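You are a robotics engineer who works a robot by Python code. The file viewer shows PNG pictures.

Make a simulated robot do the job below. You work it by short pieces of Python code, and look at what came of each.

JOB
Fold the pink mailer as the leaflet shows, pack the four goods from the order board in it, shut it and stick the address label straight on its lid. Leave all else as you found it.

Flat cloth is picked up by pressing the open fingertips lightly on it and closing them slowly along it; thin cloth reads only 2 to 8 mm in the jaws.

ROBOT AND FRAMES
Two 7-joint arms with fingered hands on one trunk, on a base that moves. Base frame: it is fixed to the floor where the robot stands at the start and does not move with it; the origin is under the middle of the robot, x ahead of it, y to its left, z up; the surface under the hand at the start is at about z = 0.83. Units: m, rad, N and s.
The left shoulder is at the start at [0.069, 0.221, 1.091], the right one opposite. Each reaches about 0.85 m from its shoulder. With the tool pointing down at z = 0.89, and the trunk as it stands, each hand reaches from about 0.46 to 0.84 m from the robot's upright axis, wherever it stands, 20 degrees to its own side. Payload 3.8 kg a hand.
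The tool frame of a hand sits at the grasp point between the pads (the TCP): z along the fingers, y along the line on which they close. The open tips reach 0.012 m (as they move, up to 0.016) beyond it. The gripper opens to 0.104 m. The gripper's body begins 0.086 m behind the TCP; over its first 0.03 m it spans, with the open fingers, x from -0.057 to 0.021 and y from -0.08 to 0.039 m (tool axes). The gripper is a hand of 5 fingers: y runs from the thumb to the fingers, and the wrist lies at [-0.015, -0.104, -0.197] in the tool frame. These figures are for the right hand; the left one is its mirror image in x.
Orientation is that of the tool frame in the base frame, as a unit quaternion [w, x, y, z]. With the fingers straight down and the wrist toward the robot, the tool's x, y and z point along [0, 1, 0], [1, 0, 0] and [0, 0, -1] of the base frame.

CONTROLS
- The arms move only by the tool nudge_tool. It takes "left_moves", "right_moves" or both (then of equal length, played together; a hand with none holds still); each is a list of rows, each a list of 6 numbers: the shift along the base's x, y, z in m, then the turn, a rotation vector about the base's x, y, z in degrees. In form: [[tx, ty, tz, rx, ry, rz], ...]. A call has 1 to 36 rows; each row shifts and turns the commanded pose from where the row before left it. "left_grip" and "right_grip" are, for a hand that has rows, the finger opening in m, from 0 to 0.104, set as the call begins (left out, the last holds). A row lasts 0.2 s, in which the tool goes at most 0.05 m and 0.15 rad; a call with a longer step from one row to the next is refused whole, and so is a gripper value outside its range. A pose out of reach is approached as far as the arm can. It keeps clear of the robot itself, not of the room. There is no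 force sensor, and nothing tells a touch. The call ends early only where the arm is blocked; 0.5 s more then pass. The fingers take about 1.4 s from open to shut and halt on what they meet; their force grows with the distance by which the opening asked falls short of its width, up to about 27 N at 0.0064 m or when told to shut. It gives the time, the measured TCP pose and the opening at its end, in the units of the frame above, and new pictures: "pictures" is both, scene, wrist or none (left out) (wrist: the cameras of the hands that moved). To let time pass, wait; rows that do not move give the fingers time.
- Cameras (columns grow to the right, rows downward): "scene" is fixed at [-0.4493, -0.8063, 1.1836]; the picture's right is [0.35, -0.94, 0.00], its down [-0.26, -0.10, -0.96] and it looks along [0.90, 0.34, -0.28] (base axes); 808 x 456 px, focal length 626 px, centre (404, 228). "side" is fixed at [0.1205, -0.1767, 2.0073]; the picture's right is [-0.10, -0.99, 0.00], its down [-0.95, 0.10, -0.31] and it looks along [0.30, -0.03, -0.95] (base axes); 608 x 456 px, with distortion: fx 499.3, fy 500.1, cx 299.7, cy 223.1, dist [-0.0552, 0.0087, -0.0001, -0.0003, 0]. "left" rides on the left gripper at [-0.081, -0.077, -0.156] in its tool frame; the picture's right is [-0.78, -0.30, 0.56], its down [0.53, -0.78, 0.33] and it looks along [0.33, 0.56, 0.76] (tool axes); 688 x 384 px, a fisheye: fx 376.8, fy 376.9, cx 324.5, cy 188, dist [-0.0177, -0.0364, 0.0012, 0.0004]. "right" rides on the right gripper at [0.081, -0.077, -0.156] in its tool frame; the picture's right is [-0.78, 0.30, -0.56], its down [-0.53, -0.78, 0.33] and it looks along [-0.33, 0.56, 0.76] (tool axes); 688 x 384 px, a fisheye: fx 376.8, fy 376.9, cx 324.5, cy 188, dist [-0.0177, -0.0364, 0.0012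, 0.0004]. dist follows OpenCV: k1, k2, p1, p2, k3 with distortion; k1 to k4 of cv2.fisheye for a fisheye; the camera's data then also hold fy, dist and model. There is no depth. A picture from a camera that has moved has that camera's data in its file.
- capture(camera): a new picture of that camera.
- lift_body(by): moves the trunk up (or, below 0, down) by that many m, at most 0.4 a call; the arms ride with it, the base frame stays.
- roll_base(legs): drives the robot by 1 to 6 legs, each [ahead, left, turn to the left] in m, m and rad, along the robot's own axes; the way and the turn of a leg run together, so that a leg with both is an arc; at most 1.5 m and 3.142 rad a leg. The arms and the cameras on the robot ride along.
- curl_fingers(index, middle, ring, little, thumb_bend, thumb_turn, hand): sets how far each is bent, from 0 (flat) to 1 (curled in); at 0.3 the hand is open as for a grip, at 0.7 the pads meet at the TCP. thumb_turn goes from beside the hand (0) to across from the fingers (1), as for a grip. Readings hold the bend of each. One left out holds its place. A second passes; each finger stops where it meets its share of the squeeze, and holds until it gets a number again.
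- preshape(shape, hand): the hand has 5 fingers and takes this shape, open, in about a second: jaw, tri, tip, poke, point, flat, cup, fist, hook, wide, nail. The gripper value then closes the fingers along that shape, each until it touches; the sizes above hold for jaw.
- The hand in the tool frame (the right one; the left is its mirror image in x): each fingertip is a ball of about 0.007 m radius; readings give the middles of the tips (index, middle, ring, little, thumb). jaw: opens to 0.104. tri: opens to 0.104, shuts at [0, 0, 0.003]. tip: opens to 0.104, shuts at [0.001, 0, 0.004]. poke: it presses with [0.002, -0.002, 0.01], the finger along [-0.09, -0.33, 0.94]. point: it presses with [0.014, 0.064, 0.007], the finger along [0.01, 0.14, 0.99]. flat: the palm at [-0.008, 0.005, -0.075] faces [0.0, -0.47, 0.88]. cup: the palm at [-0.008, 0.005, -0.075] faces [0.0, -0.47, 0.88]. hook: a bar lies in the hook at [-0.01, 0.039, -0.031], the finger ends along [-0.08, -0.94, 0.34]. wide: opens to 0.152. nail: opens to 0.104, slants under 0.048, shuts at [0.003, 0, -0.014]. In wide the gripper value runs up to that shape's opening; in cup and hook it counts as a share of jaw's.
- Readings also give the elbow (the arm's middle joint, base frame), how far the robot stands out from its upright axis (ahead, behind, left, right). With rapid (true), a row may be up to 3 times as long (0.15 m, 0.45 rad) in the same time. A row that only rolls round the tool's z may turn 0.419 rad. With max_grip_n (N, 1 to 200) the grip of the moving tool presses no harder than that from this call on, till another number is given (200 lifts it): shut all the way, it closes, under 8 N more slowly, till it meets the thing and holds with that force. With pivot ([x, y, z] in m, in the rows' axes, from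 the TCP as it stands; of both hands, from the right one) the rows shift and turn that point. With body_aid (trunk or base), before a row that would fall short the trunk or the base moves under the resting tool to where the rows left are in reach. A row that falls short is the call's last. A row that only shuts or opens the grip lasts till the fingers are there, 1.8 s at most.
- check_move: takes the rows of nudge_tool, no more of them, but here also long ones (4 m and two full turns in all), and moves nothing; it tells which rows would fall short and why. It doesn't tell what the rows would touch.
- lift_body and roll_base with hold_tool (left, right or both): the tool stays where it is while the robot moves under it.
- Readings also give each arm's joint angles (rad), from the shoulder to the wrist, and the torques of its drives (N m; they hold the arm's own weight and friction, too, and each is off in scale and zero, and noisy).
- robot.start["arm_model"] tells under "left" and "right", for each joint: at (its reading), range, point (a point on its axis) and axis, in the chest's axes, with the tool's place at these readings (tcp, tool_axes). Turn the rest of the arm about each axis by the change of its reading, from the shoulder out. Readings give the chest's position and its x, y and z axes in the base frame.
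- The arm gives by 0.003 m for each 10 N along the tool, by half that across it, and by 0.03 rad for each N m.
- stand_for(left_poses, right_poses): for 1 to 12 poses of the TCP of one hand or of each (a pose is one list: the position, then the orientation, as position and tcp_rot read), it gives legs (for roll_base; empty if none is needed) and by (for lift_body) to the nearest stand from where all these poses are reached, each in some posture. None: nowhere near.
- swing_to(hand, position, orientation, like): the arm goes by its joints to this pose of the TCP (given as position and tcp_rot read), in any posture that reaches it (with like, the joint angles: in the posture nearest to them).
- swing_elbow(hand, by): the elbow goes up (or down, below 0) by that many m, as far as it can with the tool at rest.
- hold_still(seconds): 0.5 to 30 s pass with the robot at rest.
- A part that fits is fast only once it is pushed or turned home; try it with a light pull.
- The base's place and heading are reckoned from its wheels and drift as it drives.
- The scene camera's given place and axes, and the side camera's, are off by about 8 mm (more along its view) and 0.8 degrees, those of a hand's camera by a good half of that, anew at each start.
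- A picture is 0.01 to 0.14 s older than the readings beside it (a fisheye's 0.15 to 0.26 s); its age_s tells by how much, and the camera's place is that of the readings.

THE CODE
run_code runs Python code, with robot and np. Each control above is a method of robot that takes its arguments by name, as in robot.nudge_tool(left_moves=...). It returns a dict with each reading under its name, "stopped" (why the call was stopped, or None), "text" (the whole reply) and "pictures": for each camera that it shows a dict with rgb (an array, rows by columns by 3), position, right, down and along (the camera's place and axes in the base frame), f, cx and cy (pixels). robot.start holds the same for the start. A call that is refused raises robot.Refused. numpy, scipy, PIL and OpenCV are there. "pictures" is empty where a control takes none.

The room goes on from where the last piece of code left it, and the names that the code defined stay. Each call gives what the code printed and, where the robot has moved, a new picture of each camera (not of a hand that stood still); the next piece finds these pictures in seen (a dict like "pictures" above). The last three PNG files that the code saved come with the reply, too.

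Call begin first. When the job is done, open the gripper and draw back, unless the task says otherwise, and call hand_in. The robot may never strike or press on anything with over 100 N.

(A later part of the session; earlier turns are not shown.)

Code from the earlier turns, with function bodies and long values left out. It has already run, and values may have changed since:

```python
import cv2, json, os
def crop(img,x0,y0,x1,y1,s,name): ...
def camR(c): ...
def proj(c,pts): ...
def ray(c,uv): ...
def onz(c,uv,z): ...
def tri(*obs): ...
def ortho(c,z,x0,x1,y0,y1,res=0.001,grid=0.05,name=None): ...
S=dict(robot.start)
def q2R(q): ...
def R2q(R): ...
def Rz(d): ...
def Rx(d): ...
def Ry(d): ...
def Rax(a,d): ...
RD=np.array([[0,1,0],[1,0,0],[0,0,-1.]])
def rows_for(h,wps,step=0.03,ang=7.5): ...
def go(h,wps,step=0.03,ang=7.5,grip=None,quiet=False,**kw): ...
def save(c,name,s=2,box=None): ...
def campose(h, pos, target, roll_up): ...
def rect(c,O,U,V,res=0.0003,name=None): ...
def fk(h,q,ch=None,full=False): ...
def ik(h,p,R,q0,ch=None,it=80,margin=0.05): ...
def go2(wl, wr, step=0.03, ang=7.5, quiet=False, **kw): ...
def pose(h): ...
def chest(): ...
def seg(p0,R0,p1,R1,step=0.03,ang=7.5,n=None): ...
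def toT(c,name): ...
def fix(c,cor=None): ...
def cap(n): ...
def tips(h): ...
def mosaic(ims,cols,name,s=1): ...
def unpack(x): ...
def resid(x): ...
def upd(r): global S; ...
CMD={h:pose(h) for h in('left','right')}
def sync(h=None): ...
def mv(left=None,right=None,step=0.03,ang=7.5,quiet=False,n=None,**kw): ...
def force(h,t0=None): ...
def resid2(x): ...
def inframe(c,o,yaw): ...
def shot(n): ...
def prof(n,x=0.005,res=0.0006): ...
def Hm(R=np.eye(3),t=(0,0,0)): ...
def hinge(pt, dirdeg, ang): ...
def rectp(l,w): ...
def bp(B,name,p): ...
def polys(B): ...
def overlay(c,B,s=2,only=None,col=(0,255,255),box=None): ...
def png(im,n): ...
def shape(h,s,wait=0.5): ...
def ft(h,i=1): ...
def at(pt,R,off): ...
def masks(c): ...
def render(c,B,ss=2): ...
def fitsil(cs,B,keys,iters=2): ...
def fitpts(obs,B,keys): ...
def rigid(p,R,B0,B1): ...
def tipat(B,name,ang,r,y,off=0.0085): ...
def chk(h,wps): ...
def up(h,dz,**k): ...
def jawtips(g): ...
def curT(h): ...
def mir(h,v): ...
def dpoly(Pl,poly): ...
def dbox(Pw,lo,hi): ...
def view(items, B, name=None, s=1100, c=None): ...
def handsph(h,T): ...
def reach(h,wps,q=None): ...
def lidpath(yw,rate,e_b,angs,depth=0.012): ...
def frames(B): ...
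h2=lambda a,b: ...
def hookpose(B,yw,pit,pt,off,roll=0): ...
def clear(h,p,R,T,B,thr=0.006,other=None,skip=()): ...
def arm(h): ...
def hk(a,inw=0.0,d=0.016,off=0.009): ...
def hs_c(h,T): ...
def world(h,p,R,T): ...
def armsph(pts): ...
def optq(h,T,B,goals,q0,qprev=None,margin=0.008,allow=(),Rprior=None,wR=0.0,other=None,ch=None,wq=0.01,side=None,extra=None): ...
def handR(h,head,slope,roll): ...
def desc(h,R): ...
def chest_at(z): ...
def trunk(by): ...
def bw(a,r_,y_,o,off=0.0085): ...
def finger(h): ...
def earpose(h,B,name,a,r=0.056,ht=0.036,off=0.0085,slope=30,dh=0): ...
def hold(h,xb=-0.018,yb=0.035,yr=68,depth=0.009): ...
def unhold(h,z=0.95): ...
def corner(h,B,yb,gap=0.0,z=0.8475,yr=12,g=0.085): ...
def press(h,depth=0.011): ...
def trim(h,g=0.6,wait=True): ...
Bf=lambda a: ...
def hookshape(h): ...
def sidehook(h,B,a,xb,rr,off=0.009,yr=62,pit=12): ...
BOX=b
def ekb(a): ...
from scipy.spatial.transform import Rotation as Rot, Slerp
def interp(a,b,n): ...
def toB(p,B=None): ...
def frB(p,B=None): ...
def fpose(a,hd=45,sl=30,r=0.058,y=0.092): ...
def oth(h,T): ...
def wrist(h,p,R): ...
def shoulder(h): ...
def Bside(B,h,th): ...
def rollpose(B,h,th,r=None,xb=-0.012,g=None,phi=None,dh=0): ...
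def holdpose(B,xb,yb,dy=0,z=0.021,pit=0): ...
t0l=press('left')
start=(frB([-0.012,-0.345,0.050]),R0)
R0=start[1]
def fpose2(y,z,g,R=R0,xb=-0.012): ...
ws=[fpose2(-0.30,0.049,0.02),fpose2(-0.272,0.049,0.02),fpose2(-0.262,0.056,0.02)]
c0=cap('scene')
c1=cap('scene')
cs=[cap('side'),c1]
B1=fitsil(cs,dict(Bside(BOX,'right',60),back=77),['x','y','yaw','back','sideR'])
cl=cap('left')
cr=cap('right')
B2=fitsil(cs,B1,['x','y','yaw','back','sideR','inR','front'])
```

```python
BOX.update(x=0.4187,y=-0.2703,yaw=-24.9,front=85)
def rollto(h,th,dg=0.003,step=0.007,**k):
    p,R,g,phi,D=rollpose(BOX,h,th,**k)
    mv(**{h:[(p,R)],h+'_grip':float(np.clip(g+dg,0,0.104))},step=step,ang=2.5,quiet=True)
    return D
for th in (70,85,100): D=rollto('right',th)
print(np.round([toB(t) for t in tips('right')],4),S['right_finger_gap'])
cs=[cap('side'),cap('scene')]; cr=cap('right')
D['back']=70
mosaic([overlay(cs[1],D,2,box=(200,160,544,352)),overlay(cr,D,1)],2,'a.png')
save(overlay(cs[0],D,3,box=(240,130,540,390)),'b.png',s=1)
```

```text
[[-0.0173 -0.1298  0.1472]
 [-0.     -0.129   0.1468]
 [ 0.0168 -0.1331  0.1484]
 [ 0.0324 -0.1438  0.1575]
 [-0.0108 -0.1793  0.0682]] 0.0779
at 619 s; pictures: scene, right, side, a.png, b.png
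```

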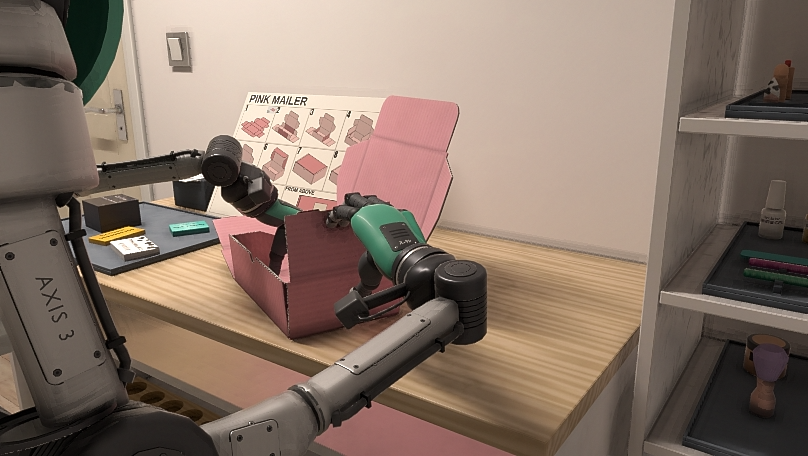

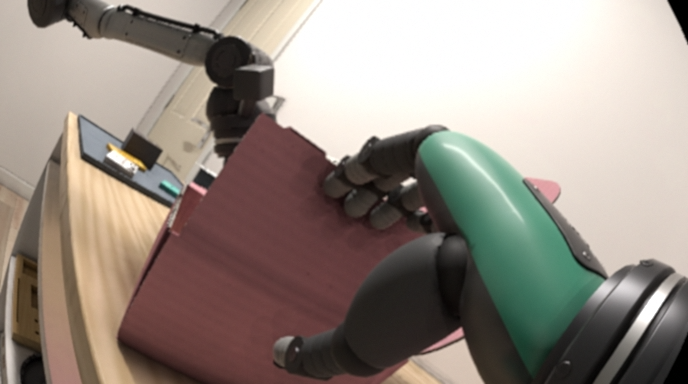

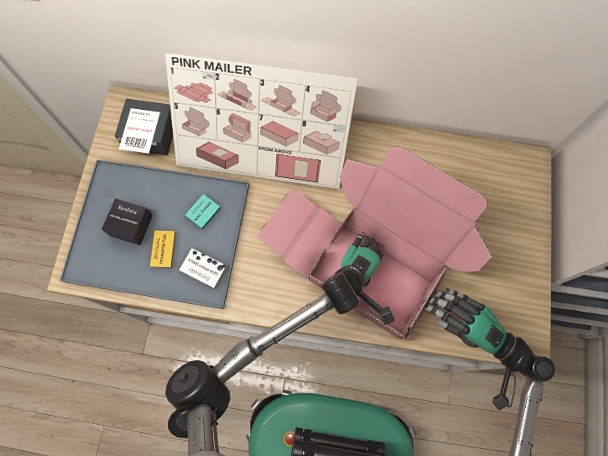

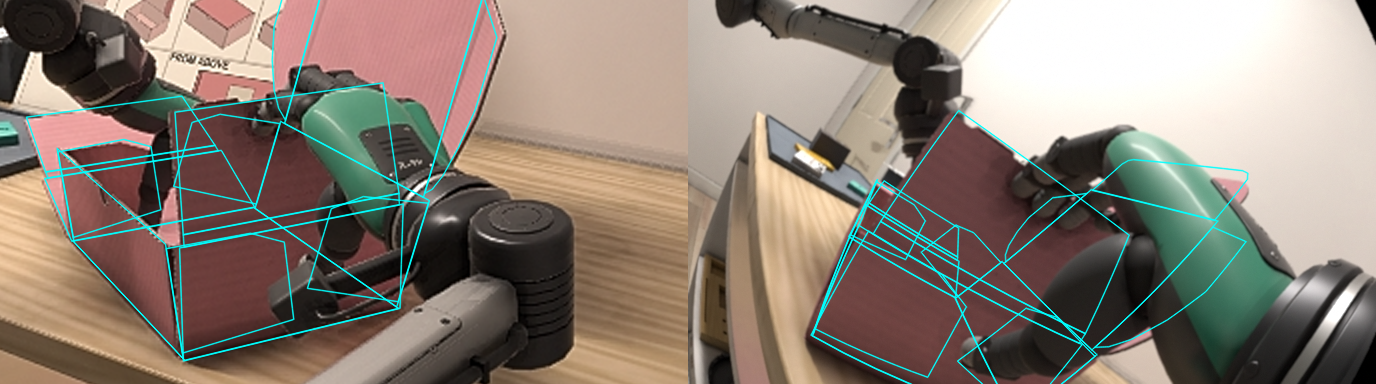

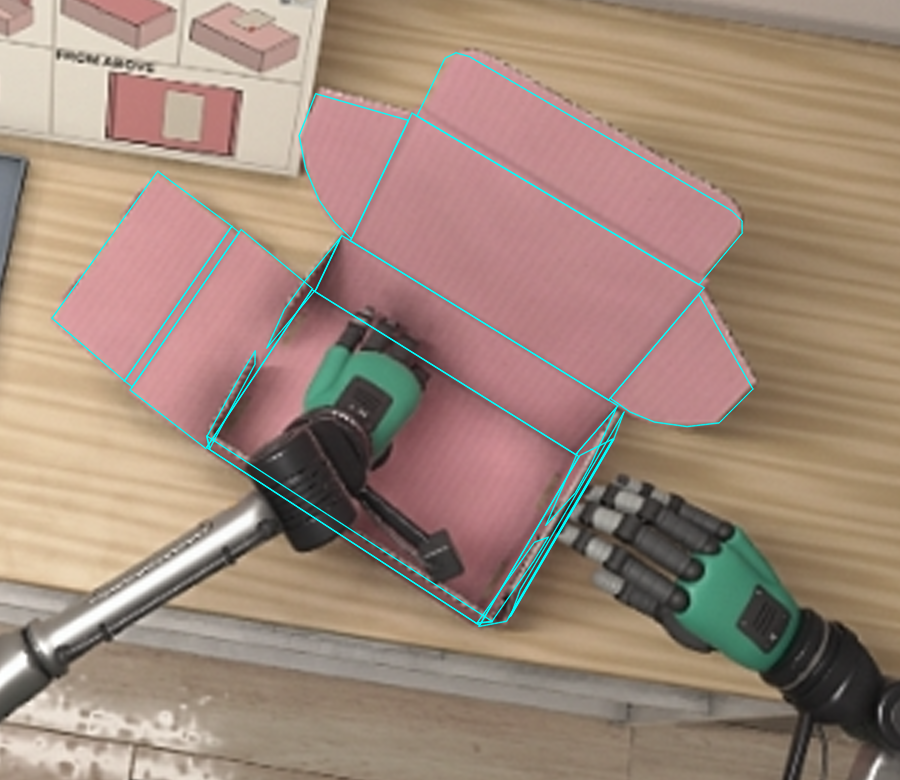

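```python
upd(robot.curl_fingers(ring=0.42,little=0.42,hand='left')); upd(robot.hold_still(seconds=1))
print(S['left_bend'],force('left',t0l))
cs=[cap('side'),cap('scene')]
B1=fitsil(cs,dict(D,back=80),['back'])
for th in (115,130,150): D=rollto('right',th)
print(np.round([toB(t) for t in tips('right')],4),S['right_finger_gap'])
cs=[cap('side'),cap('scene')]; cl=cap('left')
D['back']=B1['back']
mosaic([overlay(cs[1],D,2,box=(200,160,544,352)),overlay(cl,D,1)],2,'a.png')
save(overlay(cs[0],D,3,box=(240,130,540,390)),'b.png',s=1)
```

```text
[0.38, 0.33, 0.28, 0.37, 0.37, 1.0] [ 1.6514  2.3396 14.7166]
{'back': 73.0391} it 4 err 2132.0
[[-0.0171 -0.0809  0.1238]
 [-0.0012 -0.0792  0.1253]
 [ 0.0179 -0.0843  0.126 ]
 [ 0.0306 -0.0968  0.1314]
 [-0.0094 -0.1371  0.0399]] 0.0862
at 624 s; pictures: scene, right, side, a.png, b.png
```

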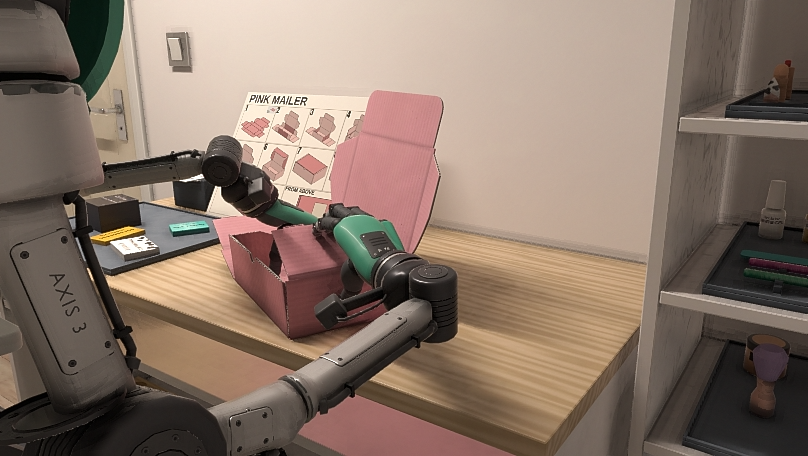

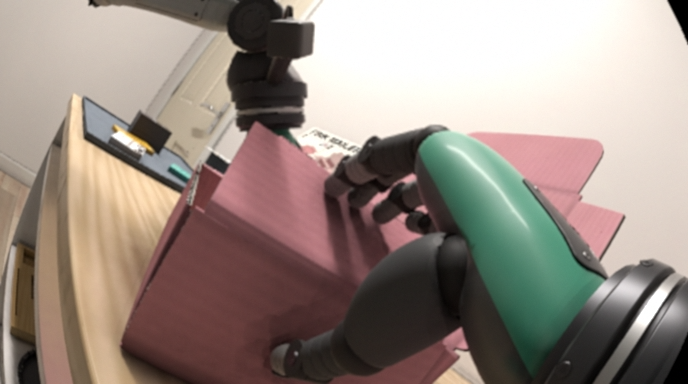

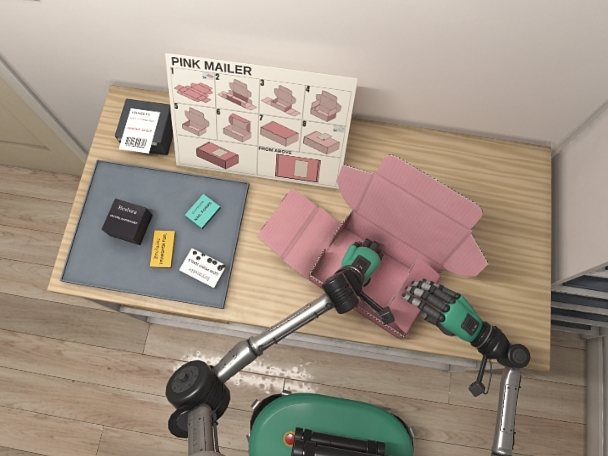

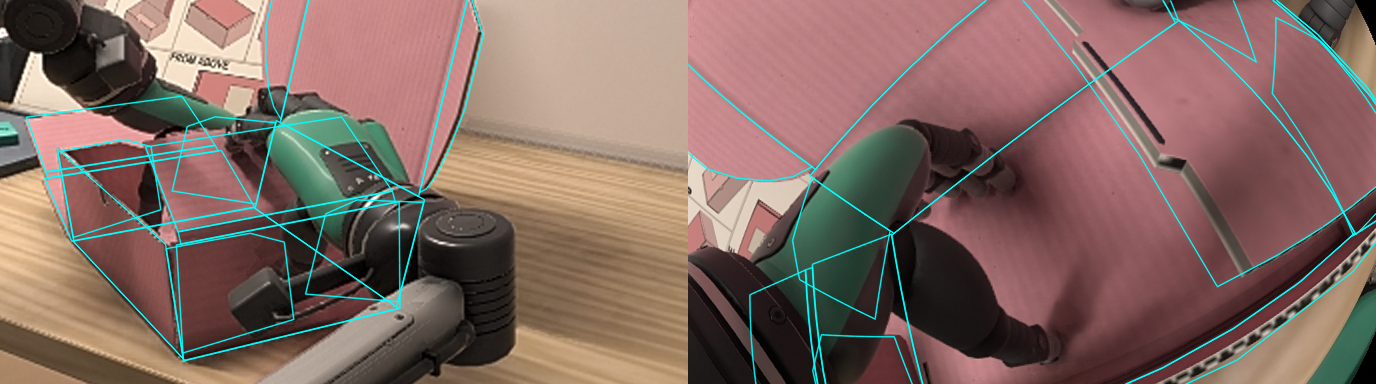

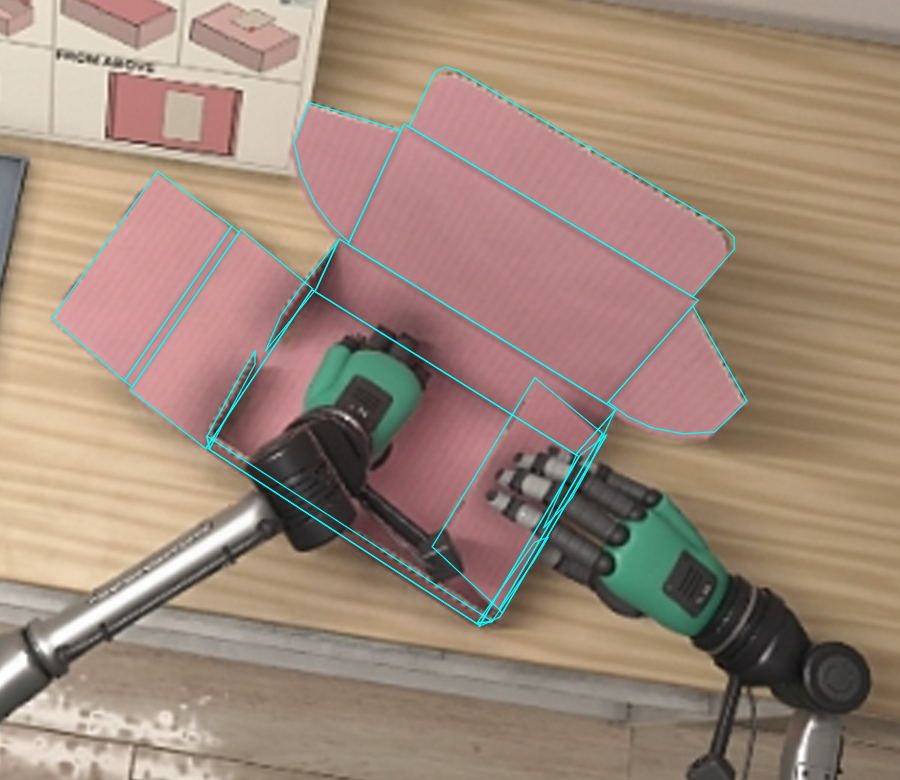

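```python
print(np.round([toB(t) for t in tips('left')],4),S['left_bend'])
p,R=CMD['left']; piv=(tips('left')[0]+tips('left')[4])/2
ex=Rz(BOX['yaw'])[:,0]; ey=Rz(BOX['yaw'])[:,1]
Q=Rot.from_rotvec(ex*np.radians(6)).as_matrix()
mv(left=[(piv+Q@(p-piv),Q@R)],step=0.01,ang=2,quiet=True)
upd(robot.curl_fingers(ring=0.48,little=0.48,hand='left'))
print(np.round([toB(t) for t in tips('left')],4),S['left_bend'],force('left',t0l))
B1=fitsil([cap('side'),cap('scene')],dict(D),['back'])
for th in (165,180): D=rollto('right',th)
print(np.round([toB(t) for t in tips('right')],4),S['right_finger_gap'])
cs=[cap('side'),cap('scene')]; cl=cap('left')
D=fitsil(cs,dict(D,back=B1['back']),['back'])
mosaic([overlay(cs[1],D,2,box=(200,160,544,352)),overlay(cl,D,1)],2,'a.png')
save(overlay(cs[0],D,3,box=(240,130,540,390)),'b.png',s=1)
```

```text
[[ 0.0512  0.0169  0.0091]
 [ 0.0577  0.0352  0.0094]
 [ 0.0653  0.0498  0.0158]
 [ 0.0538  0.0669  0.0302]
 [-0.048   0.0292  0.009 ]] [0.38, 0.33, 0.28, 0.37, 0.37, 1.0]
[[ 0.0523  0.0153  0.0092]
 [ 0.0556  0.0325  0.0115]
 [ 0.0394  0.0487  0.0155]
 [ 0.0414  0.0629  0.0305]
 [-0.0462  0.0278  0.0105]] [0.37, 0.35, 0.47, 0.48, 0.37, 1.0] [-0.1155  1.7097 14.4726]
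{'back': 74.011} it 3 err 2264.9
[[-0.016  -0.07    0.1001]
 [ 0.0013 -0.0707  0.1028]
 [ 0.0188 -0.0759  0.1026]
 [ 0.0323 -0.0848  0.1093]
 [-0.0098 -0.1364  0.0455]] 0.0755
{'back': 74.5058} it 2 err 4340.3
at 628 s; pictures: scene, right, left, side, a.png, b.png
```

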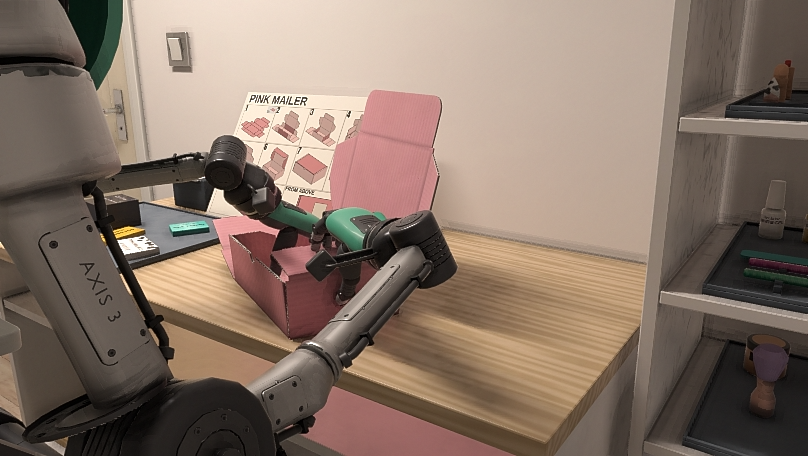

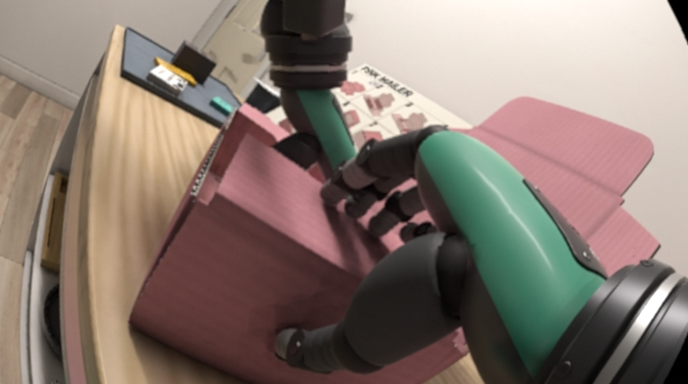

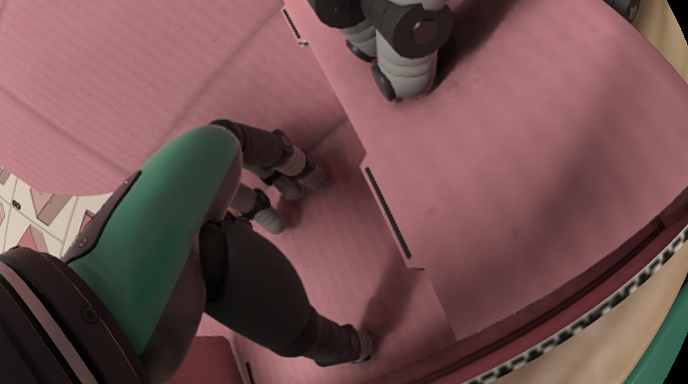

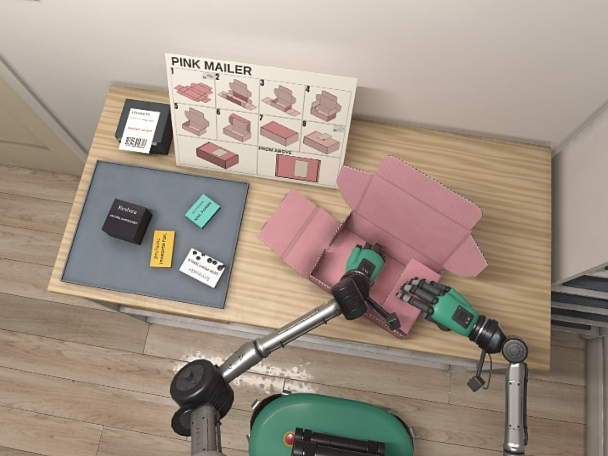

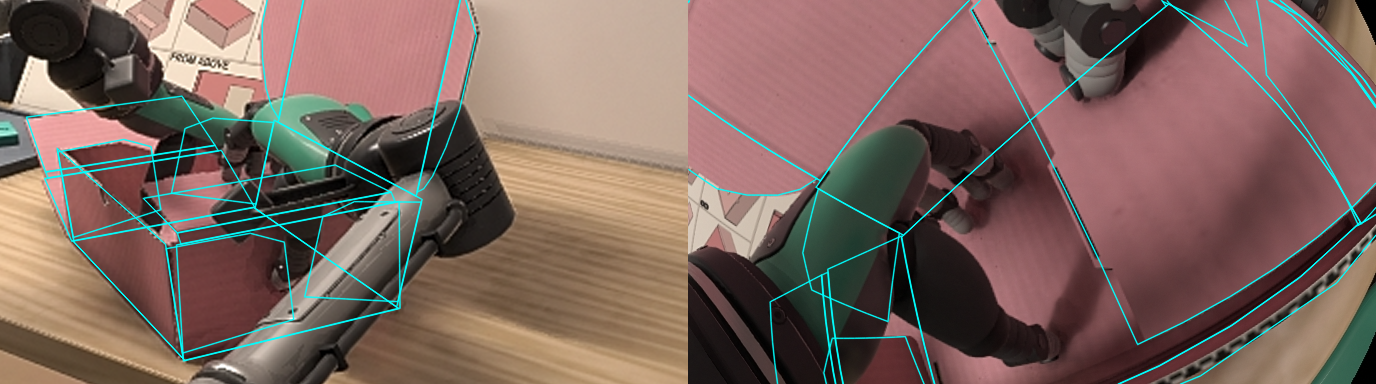

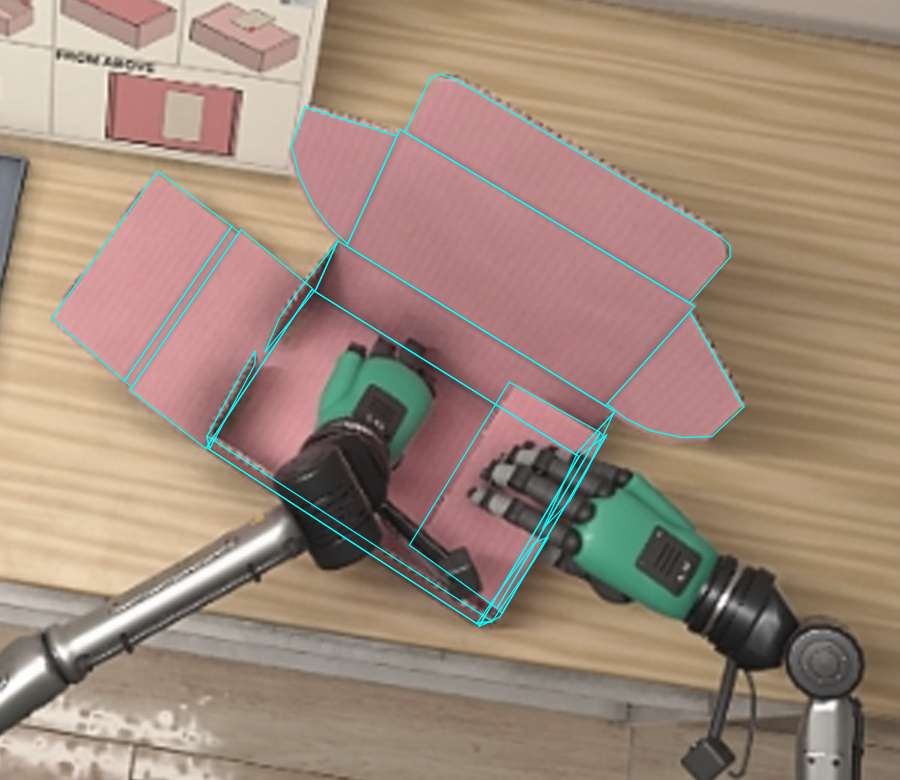

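```python
t0r=None
for th in (195,210,225): D2=rollto('right',th,dg=0.0)
print(np.round([toB(t) for t in tips('right')],4),S['right_finger_gap'],rollpose(BOX,'right',225)[2], toB(pose('right')[0]),toB(CMD['right'][0]))
cs=[cap('side'),cap('scene')]; cl=cap('left')
D=fitsil(cs,dict(D2,back=78),['back'])
mosaic([overlay(cs[1],D,2,box=(200,160,544,352)),overlay(cl,D,1)],2,'a.png')
save(overlay(cs[0],D,3,box=(240,130,540,390)),'b.png',s=1)
```

```text
right [ 0.3656 -0.362   0.9071] err mm [ 1.3 -3.1 21.4] ang 3.98 gap 0.0623
Traceback (most recent call last):
  File "code122", line 2, in <module>
    for th in (195,210,225): D2=rollto('right',th,dg=0.0)
                                ~~~~~~^^^^^^^^^^^^^^^^^^^
  File "code119", line 4, in rollto
    mv(**{h:[(p,R)],h+'_grip':float(np.clip(g+dg,0,0.104))},step=step,ang=2.5,quiet=True)
    ~~^^^^^^^^^^^^^^^^^^^^^^^^^^^^^^^^^^^^^^^^^^^^^^^^^^^^^^^^^^^^^^^^^^^^^^^^^^^^^^^^^^^
  File "code17", line 35, in mv
    if bad: raise RuntimeError('move fell short or was stopped')
            ^^^^^^^^^^^^^^^^^^^^^^^^^^^^^^^^^^^^^^^^^^^^^^^^^^^^
RuntimeError: move fell short or was stopped
at 631 s; pictures: scene, right, side
```

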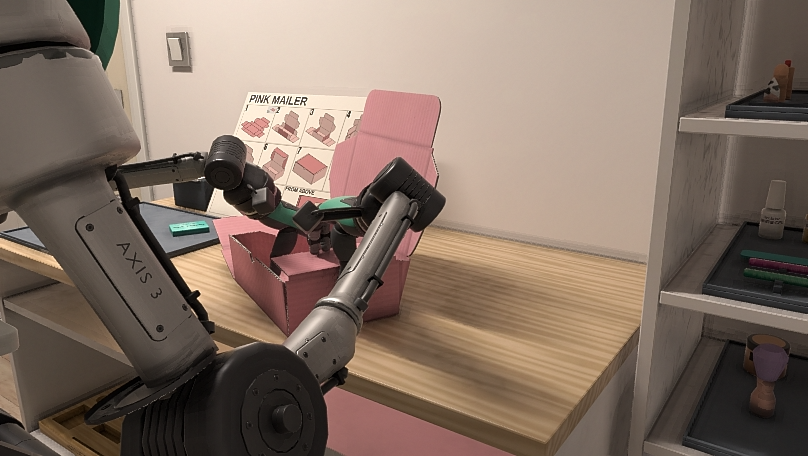

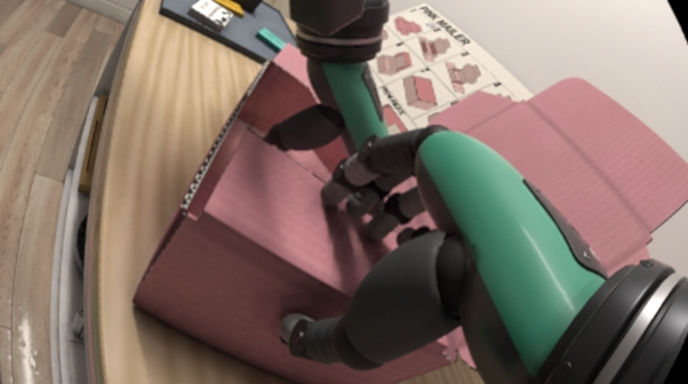

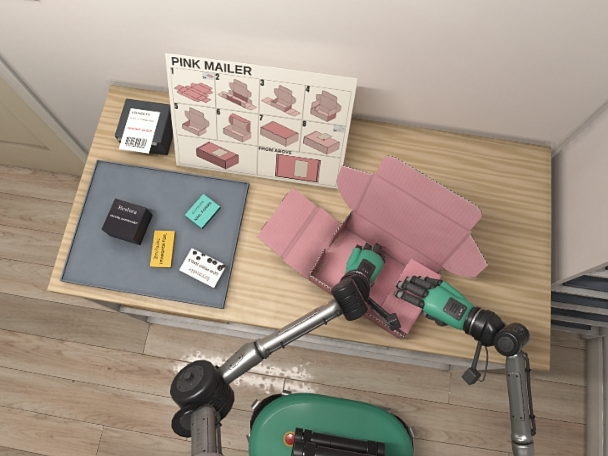

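```python
print(S['stopped'], np.round([toB(t) for t in tips('right')],4), toB(CMD['right'][0]))
cl=cap('left'); cr=cap('right'); cs=[cap('side'),cap('scene')]
save(cl,'a.png',s=2)
mosaic([cv2.resize(cs[0]['rgb'][240:360,370:490],None,fx=6,fy=6,interpolation=cv2.INTER_CUBIC),cv2.resize(cs[1]['rgb'][200:350,250:430],None,fx=4.8,fy=4.8,interpolation=cv2.INTER_CUBIC)],2,'b.png')
save(cr,'c.png',s=2)
D2=rollto('right',180)
print(np.round([toB(t) for t in tips('right')],4))
```

```text
None [[-0.0157 -0.0663  0.0928]
 [ 0.0018 -0.0654  0.0947]
 [ 0.0183 -0.0715  0.0936]
 [ 0.0321 -0.0801  0.1027]
 [-0.01   -0.1366  0.0595]] [-0.0095 -0.1055  0.0771]
[[-0.018  -0.0654  0.091 ]
 [-0.0004 -0.0635  0.0927]
 [ 0.0166 -0.0692  0.0932]
 [ 0.0314 -0.0774  0.1036]
 [-0.0115 -0.1379  0.0346]]
at 632 s; pictures: scene, right, side, a.png, b.png, c.png
```

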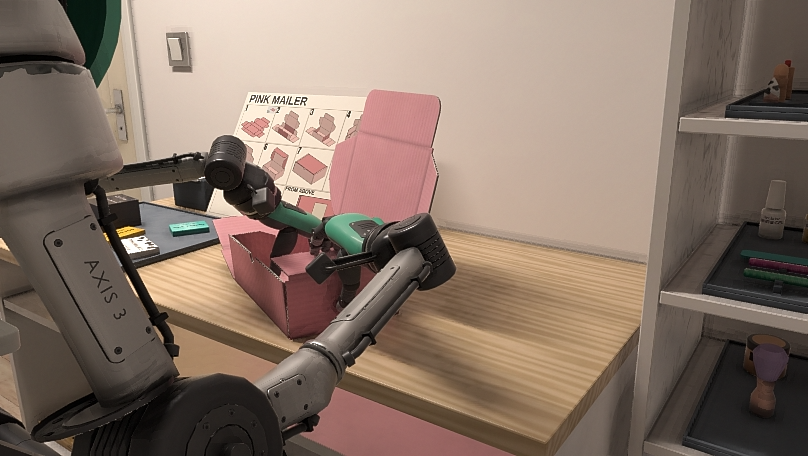

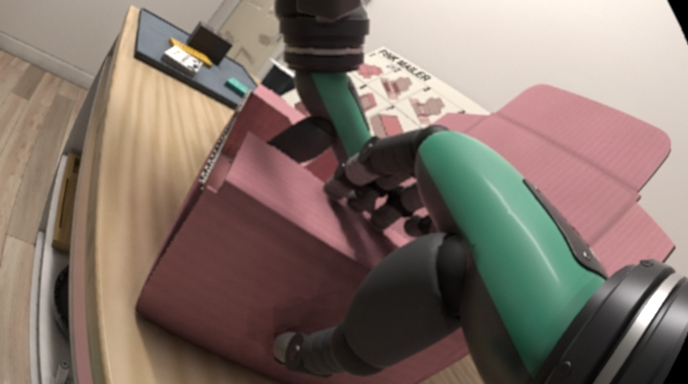

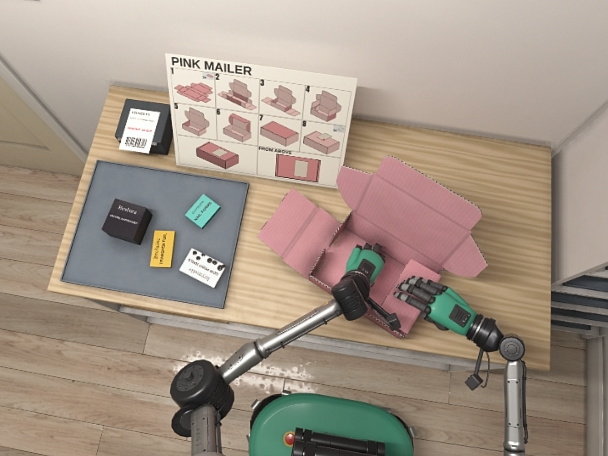

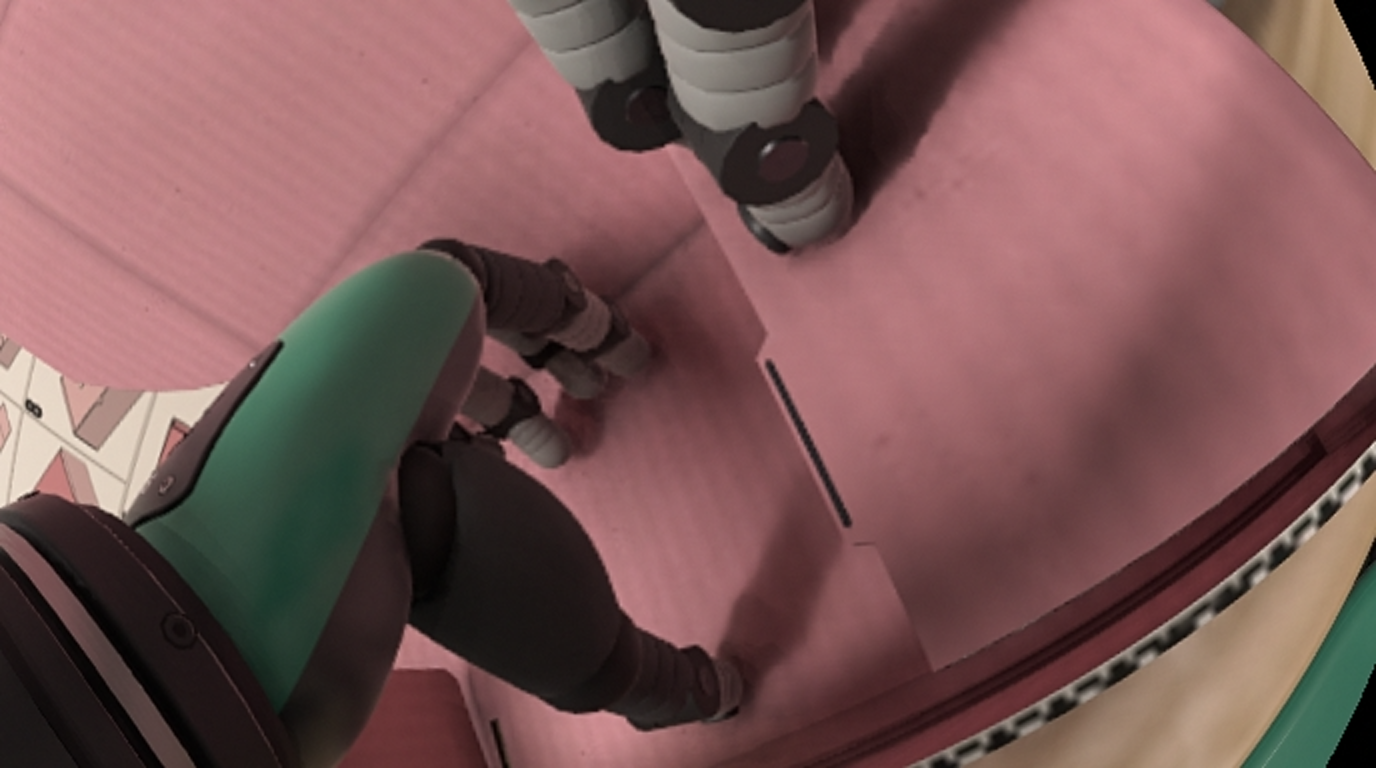

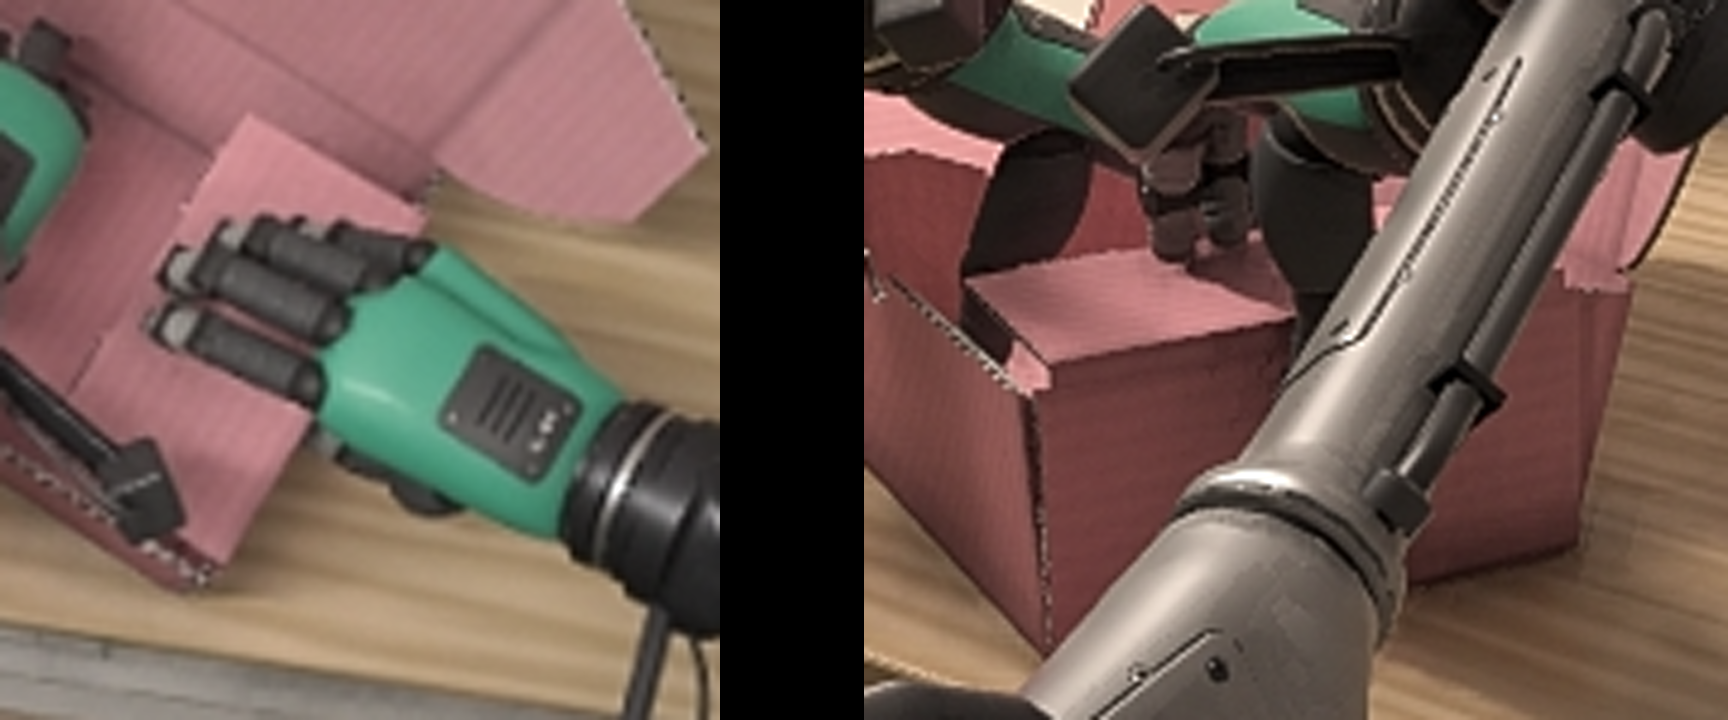

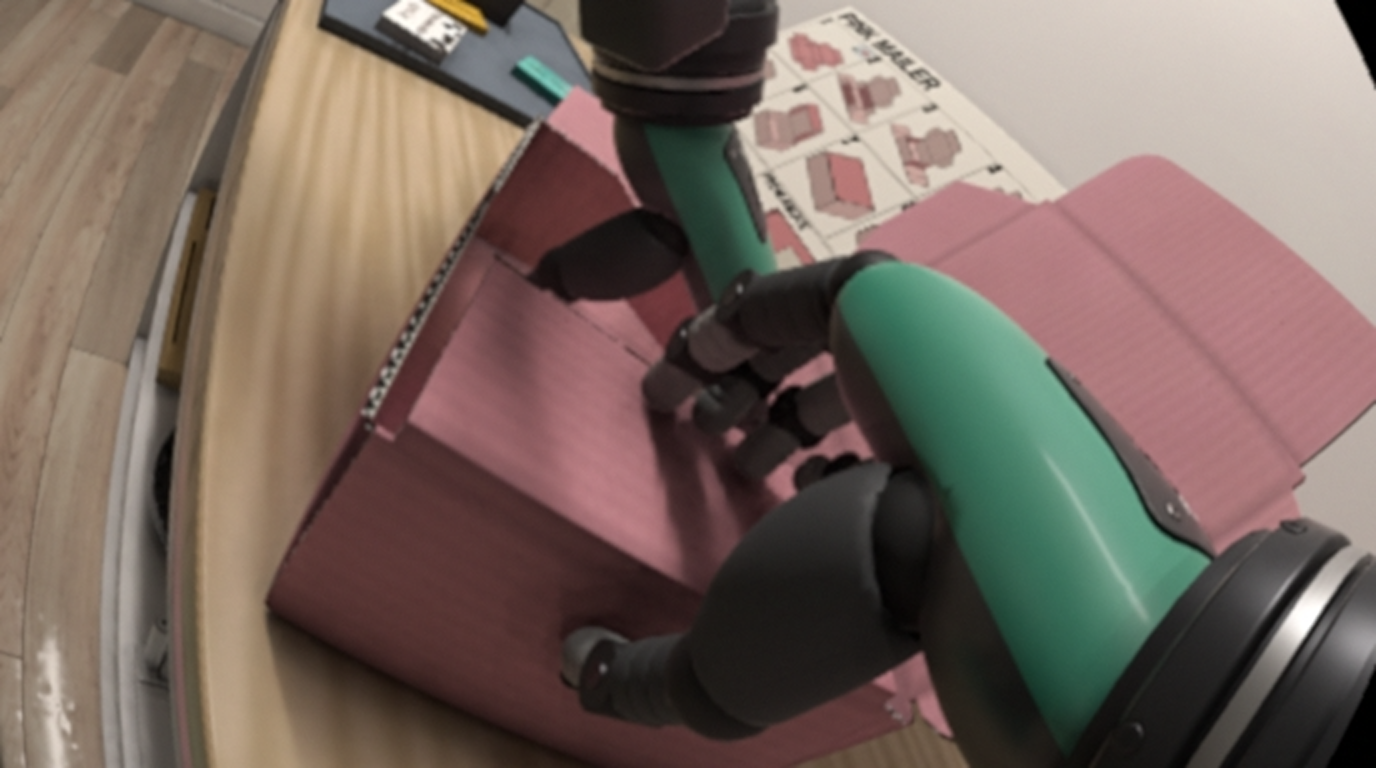

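```python
D2=rollto('right',168,xb=-0.012)
D2=rollto('right',168,xb=-0.03,step=0.004)
D2=rollto('right',190,xb=-0.03)
print(np.round([toB(t) for t in tips('right')],4),toB(CMD['right'][0])-toB(pose('right')[0]))
p,R=pose('left')
Rl=holdpose(BOX,0,0)[1]
mv(left=[(p+[0,0,0.006],R),(p+[0,0,0.03]+ey*0.008,Rl),(p+[0,0,0.11]+ey*0.02,Rl)],step=0.015,quiet=True)
cs=[cap('side'),cap('scene')]; cl=cap('left')
D=dict(D2,back=74.5,spR=5,inR=85)
D=fitsil(cs,D,['x','y','yaw','back','front'])
mosaic([overlay(cs[1],D,2,box=(200,160,544,352)),overlay(cl,D,1)],2,'a.png')
save(overlay(cs[0],D,3,box=(240,130,540,390)),'b.png',s=1)
```

```text
[[-0.0338 -0.0632  0.0912]
 [-0.0181 -0.0614  0.0924]
 [-0.0011 -0.0675  0.0919]
 [ 0.0144 -0.0786  0.1003]
 [-0.0292 -0.1347  0.0418]] [-0.0008  0.0032 -0.0014]
{'x': 0.4217, 'y': -0.2656, 'yaw': -25.1005, 'back': 77.2275, 'front': 88.4254} it 7 err 4557.3
at 639 s; pictures: scene, right, left, side, a.png, b.png
```

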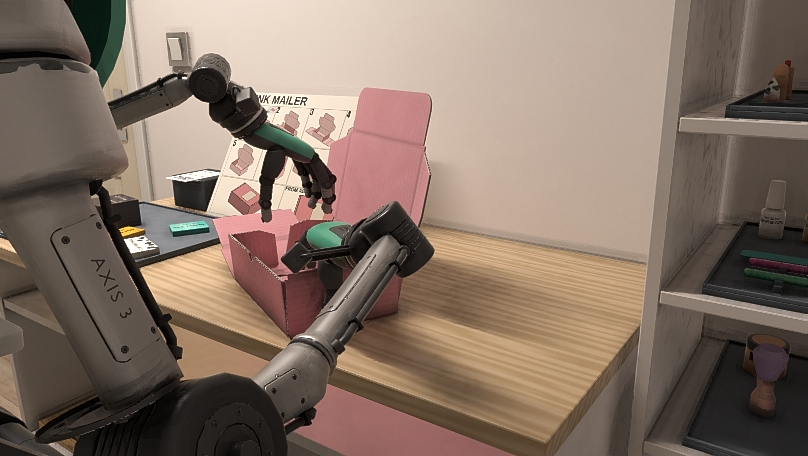

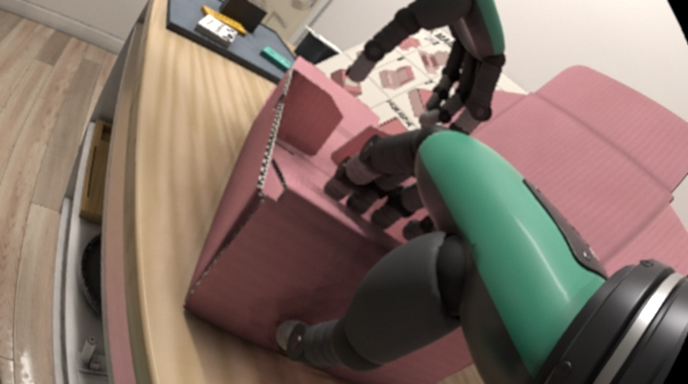

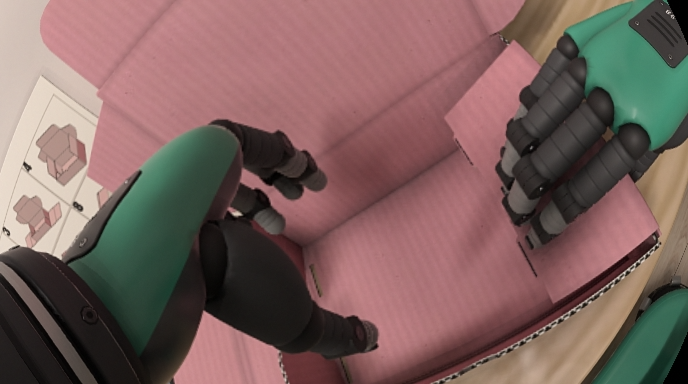

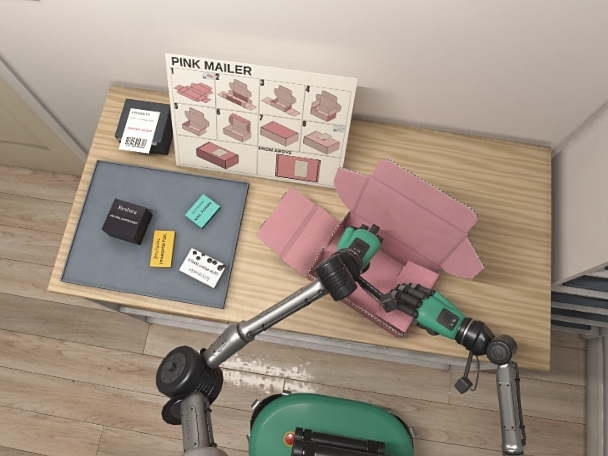

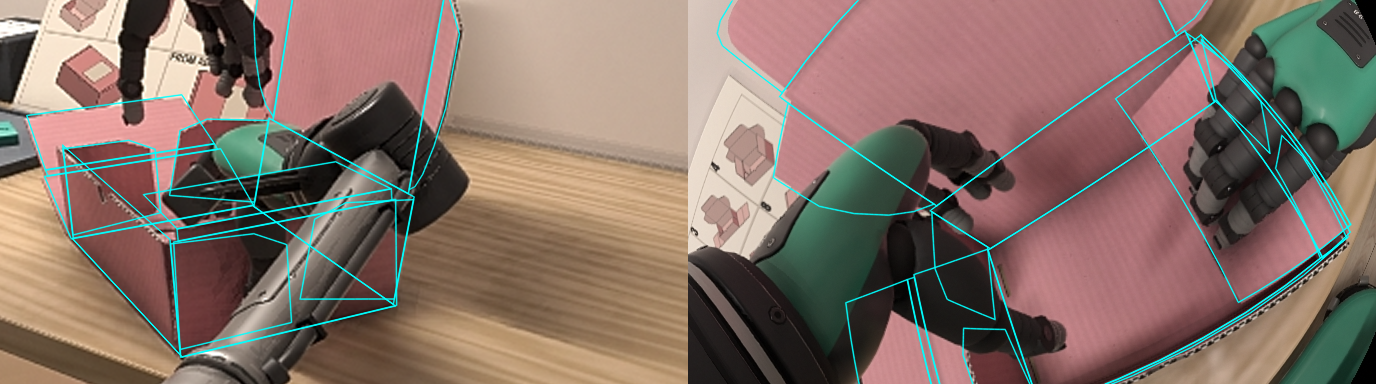

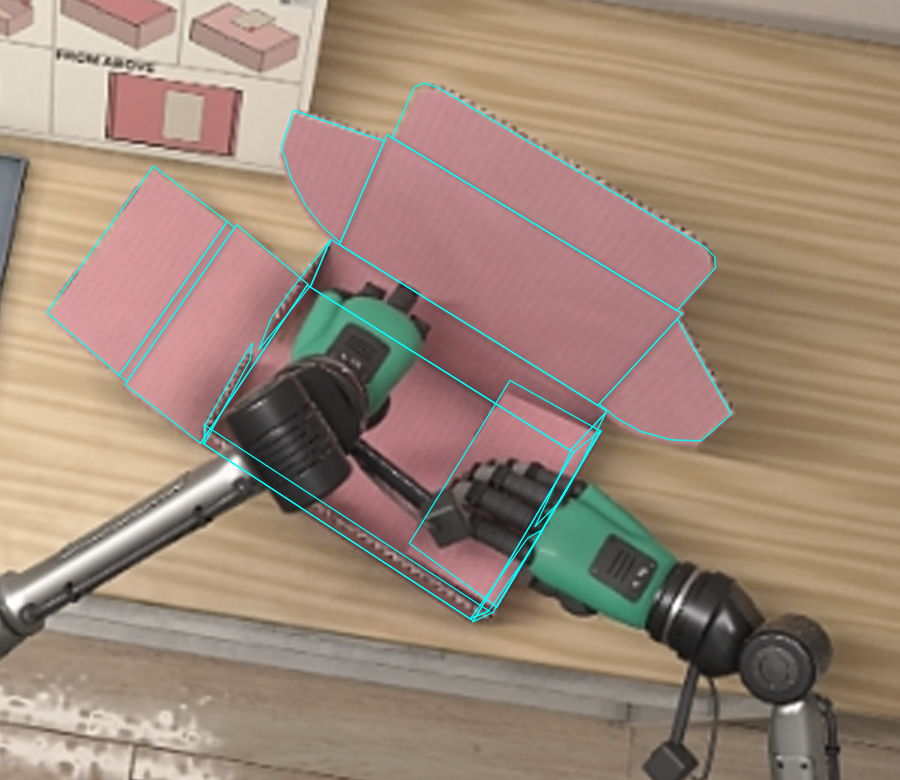

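```python
BOX.update(x=0.4217,y=-0.2656,yaw=-25.1,front=86,back=77,sideR=90,spR=45,inR=47)
ex=Rz(BOX['yaw'])[:,0]; ey=Rz(BOX['yaw'])[:,1]
OR=oth('right',jawtips(0.07))
Rf=Rz(BOX['yaw']-10)@Ry(-40)@RD
def lf(x,y,z,R=Rf,g=0.01): return (frB([x,y,z])-R@np.array([0,0.008+g/2,0.004]),R)
wf=[lf(-0.10,0.03,0.15),lf(-0.115,0.0,0.11),lf(-0.115,-0.03,0.062),lf(-0.0855,-0.03,0.062)]
for w in interp(CMD['left'],wf[0],3)+wf[1:]: print(np.round(toB(w[0]),3),clear('left',*w,jawtips(0.01),BOX,other=OR,thr=0.012))
print(chk('left',wf))
# tuck pull
def tuckpose(a,yb=0.0,r=0.05,g=0.06,pit=25,flex=0):
    D=dict(BOX,back=a,lid=0.7+flex)
    F=bp(D,'tuck',(r,0,-0.0085))+ey*yb
    R=Rz(BOX['yaw']-8)@Ry(-pit)@RD
    return (F-R@np.array([0,0.008+g/2,0.004]),R),D
for a,fl in ((70,0),(77,0),(85,5),(91,8)):
    w,D=tuckpose(a,flex=fl); print(a,np.round(w[0],3),clear('left',*w,jawtips(0.06),dict(D,back=max(a,77)),other=OR,thr=0.012),clear('right',*pose('right'),jawtips(0.07),dict(D,back=max(a,77)),thr=0.012,skip=('inR','sideR','eFR','spR')))
```

```text
[-0.037  0.035  0.13 ] {}
[-0.075  0.033  0.138] {}
[-0.112  0.032  0.145] {}
[-0.127  0.002  0.105] {}
[-0.127 -0.028  0.057] {}
[-0.098 -0.028  0.057] {'index/front': -6, 'index_tip/front': -6, 'middle/front': -3, 'middle_tip/front': -8, 'ring/front': -4, 'ring_tip/front': -8, 'little/front': 2, 'little_tip/front': -4, 'index/inR': 8, 'index_tip/inR': 12}
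['every row is in reach']
True
70 [ 0.556 -0.323  1.084] {'thumb_tip/lid': 9, 'thumb_tip/tuck': 9} {}
77 [ 0.526 -0.309  1.095] {'index/tuck': -6, 'index_tip/tuck': -3, 'middle/tuck': 3, 'middle_tip/tuck': 1, 'ring/tuck': 0, 'ring_tip/tuck': 1, 'little/tuck': 1, 'little_tip/tuck': -7} {}
85 [ 0.475 -0.285  1.103] {'index/tuck': -1, 'index_tip/tuck': -2, 'middle/tuck': 7, 'middle_tip/tuck': 1, 'ring/tuck': 5, 'ring_tip/tuck': 2, 'little/tuck': 4, 'little_tip/tuck': -3} {}
91 [ 0.438 -0.268  1.102] {'index/tuck': 1, 'index_tip/tuck': -1, 'middle/tuck': 10, 'middle_tip/tuck': 1, 'ring/tuck': 8, 'ring_tip/tuck': 2, 'little/tuck': 7, 'little_tip/tuck': 0} {}
at 639 s; pictures: scene, side
```

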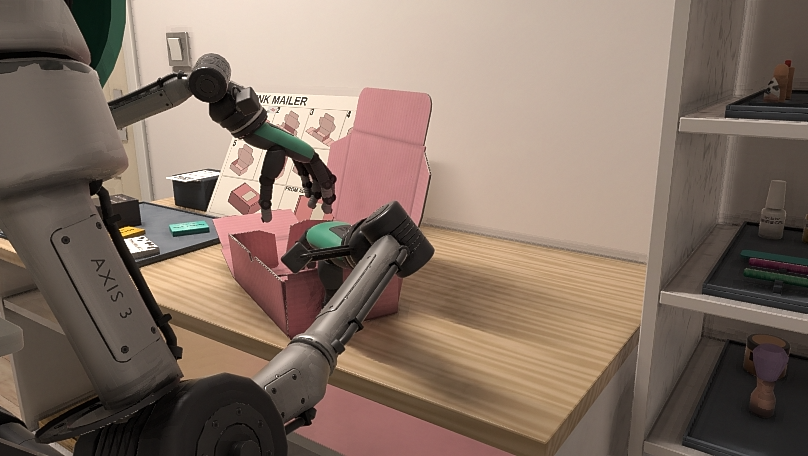

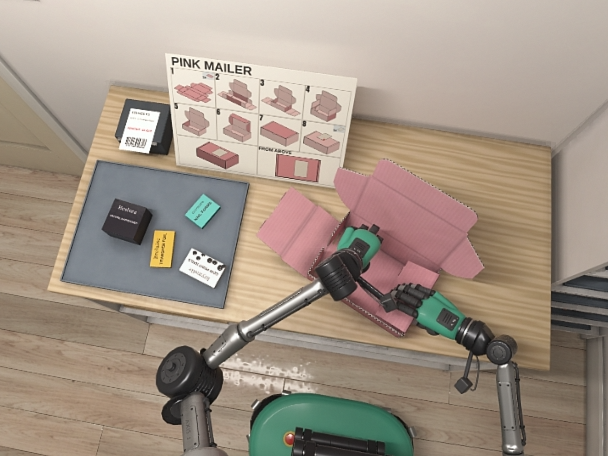

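```python
p,R=CMD['right']
mv(right=[(p+[0,0,-0.007],R)],step=0.004,quiet=True)
Rf=Rz(BOX['yaw']-4)@Ry(-50)@RD
wf=[lf(-0.10,0.03,0.15,Rf),lf(-0.115,0.0,0.11,Rf),lf(-0.11,-0.03,0.060,Rf),lf(-0.0862,-0.03,0.060,Rf)]
print(clear('left',*wf[-1],jawtips(0.01),dict(BOX,front=91),other=OR,thr=0.008))
mv(left=wf[:3],step=0.025,left_grip=0.012,quiet=True)
trim('left')
c0=cap('right')
mv(left=wf[3:],step=0.004,quiet=True)
print(np.round([toB(t) for t in tips('left')],4))
c1=cap('right')
mv(left=[wf[2]],step=0.008,quiet=True)
c2=cap('right')
mosaic([overlay(c,dict(BOX,front=90),2,only=['front','sideR'],box=(150,30,400,330)) for c in (c0,c1,c2)],3,'a.png')
```

```text
{'index/front': 4, 'index_tip/front': 1, 'middle/front': -3, 'middle_tip/front': -3, 'ring/front': 1, 'ring_tip/front': 0}
[[-0.0894 -0.038   0.0607]
 [-0.0904 -0.0212  0.0595]
 [-0.0898 -0.0042  0.0649]
 [-0.0954  0.0117  0.0739]
 [-0.1071 -0.0312  0.0411]]
at 647 s; pictures: scene, left, side, a.png
```

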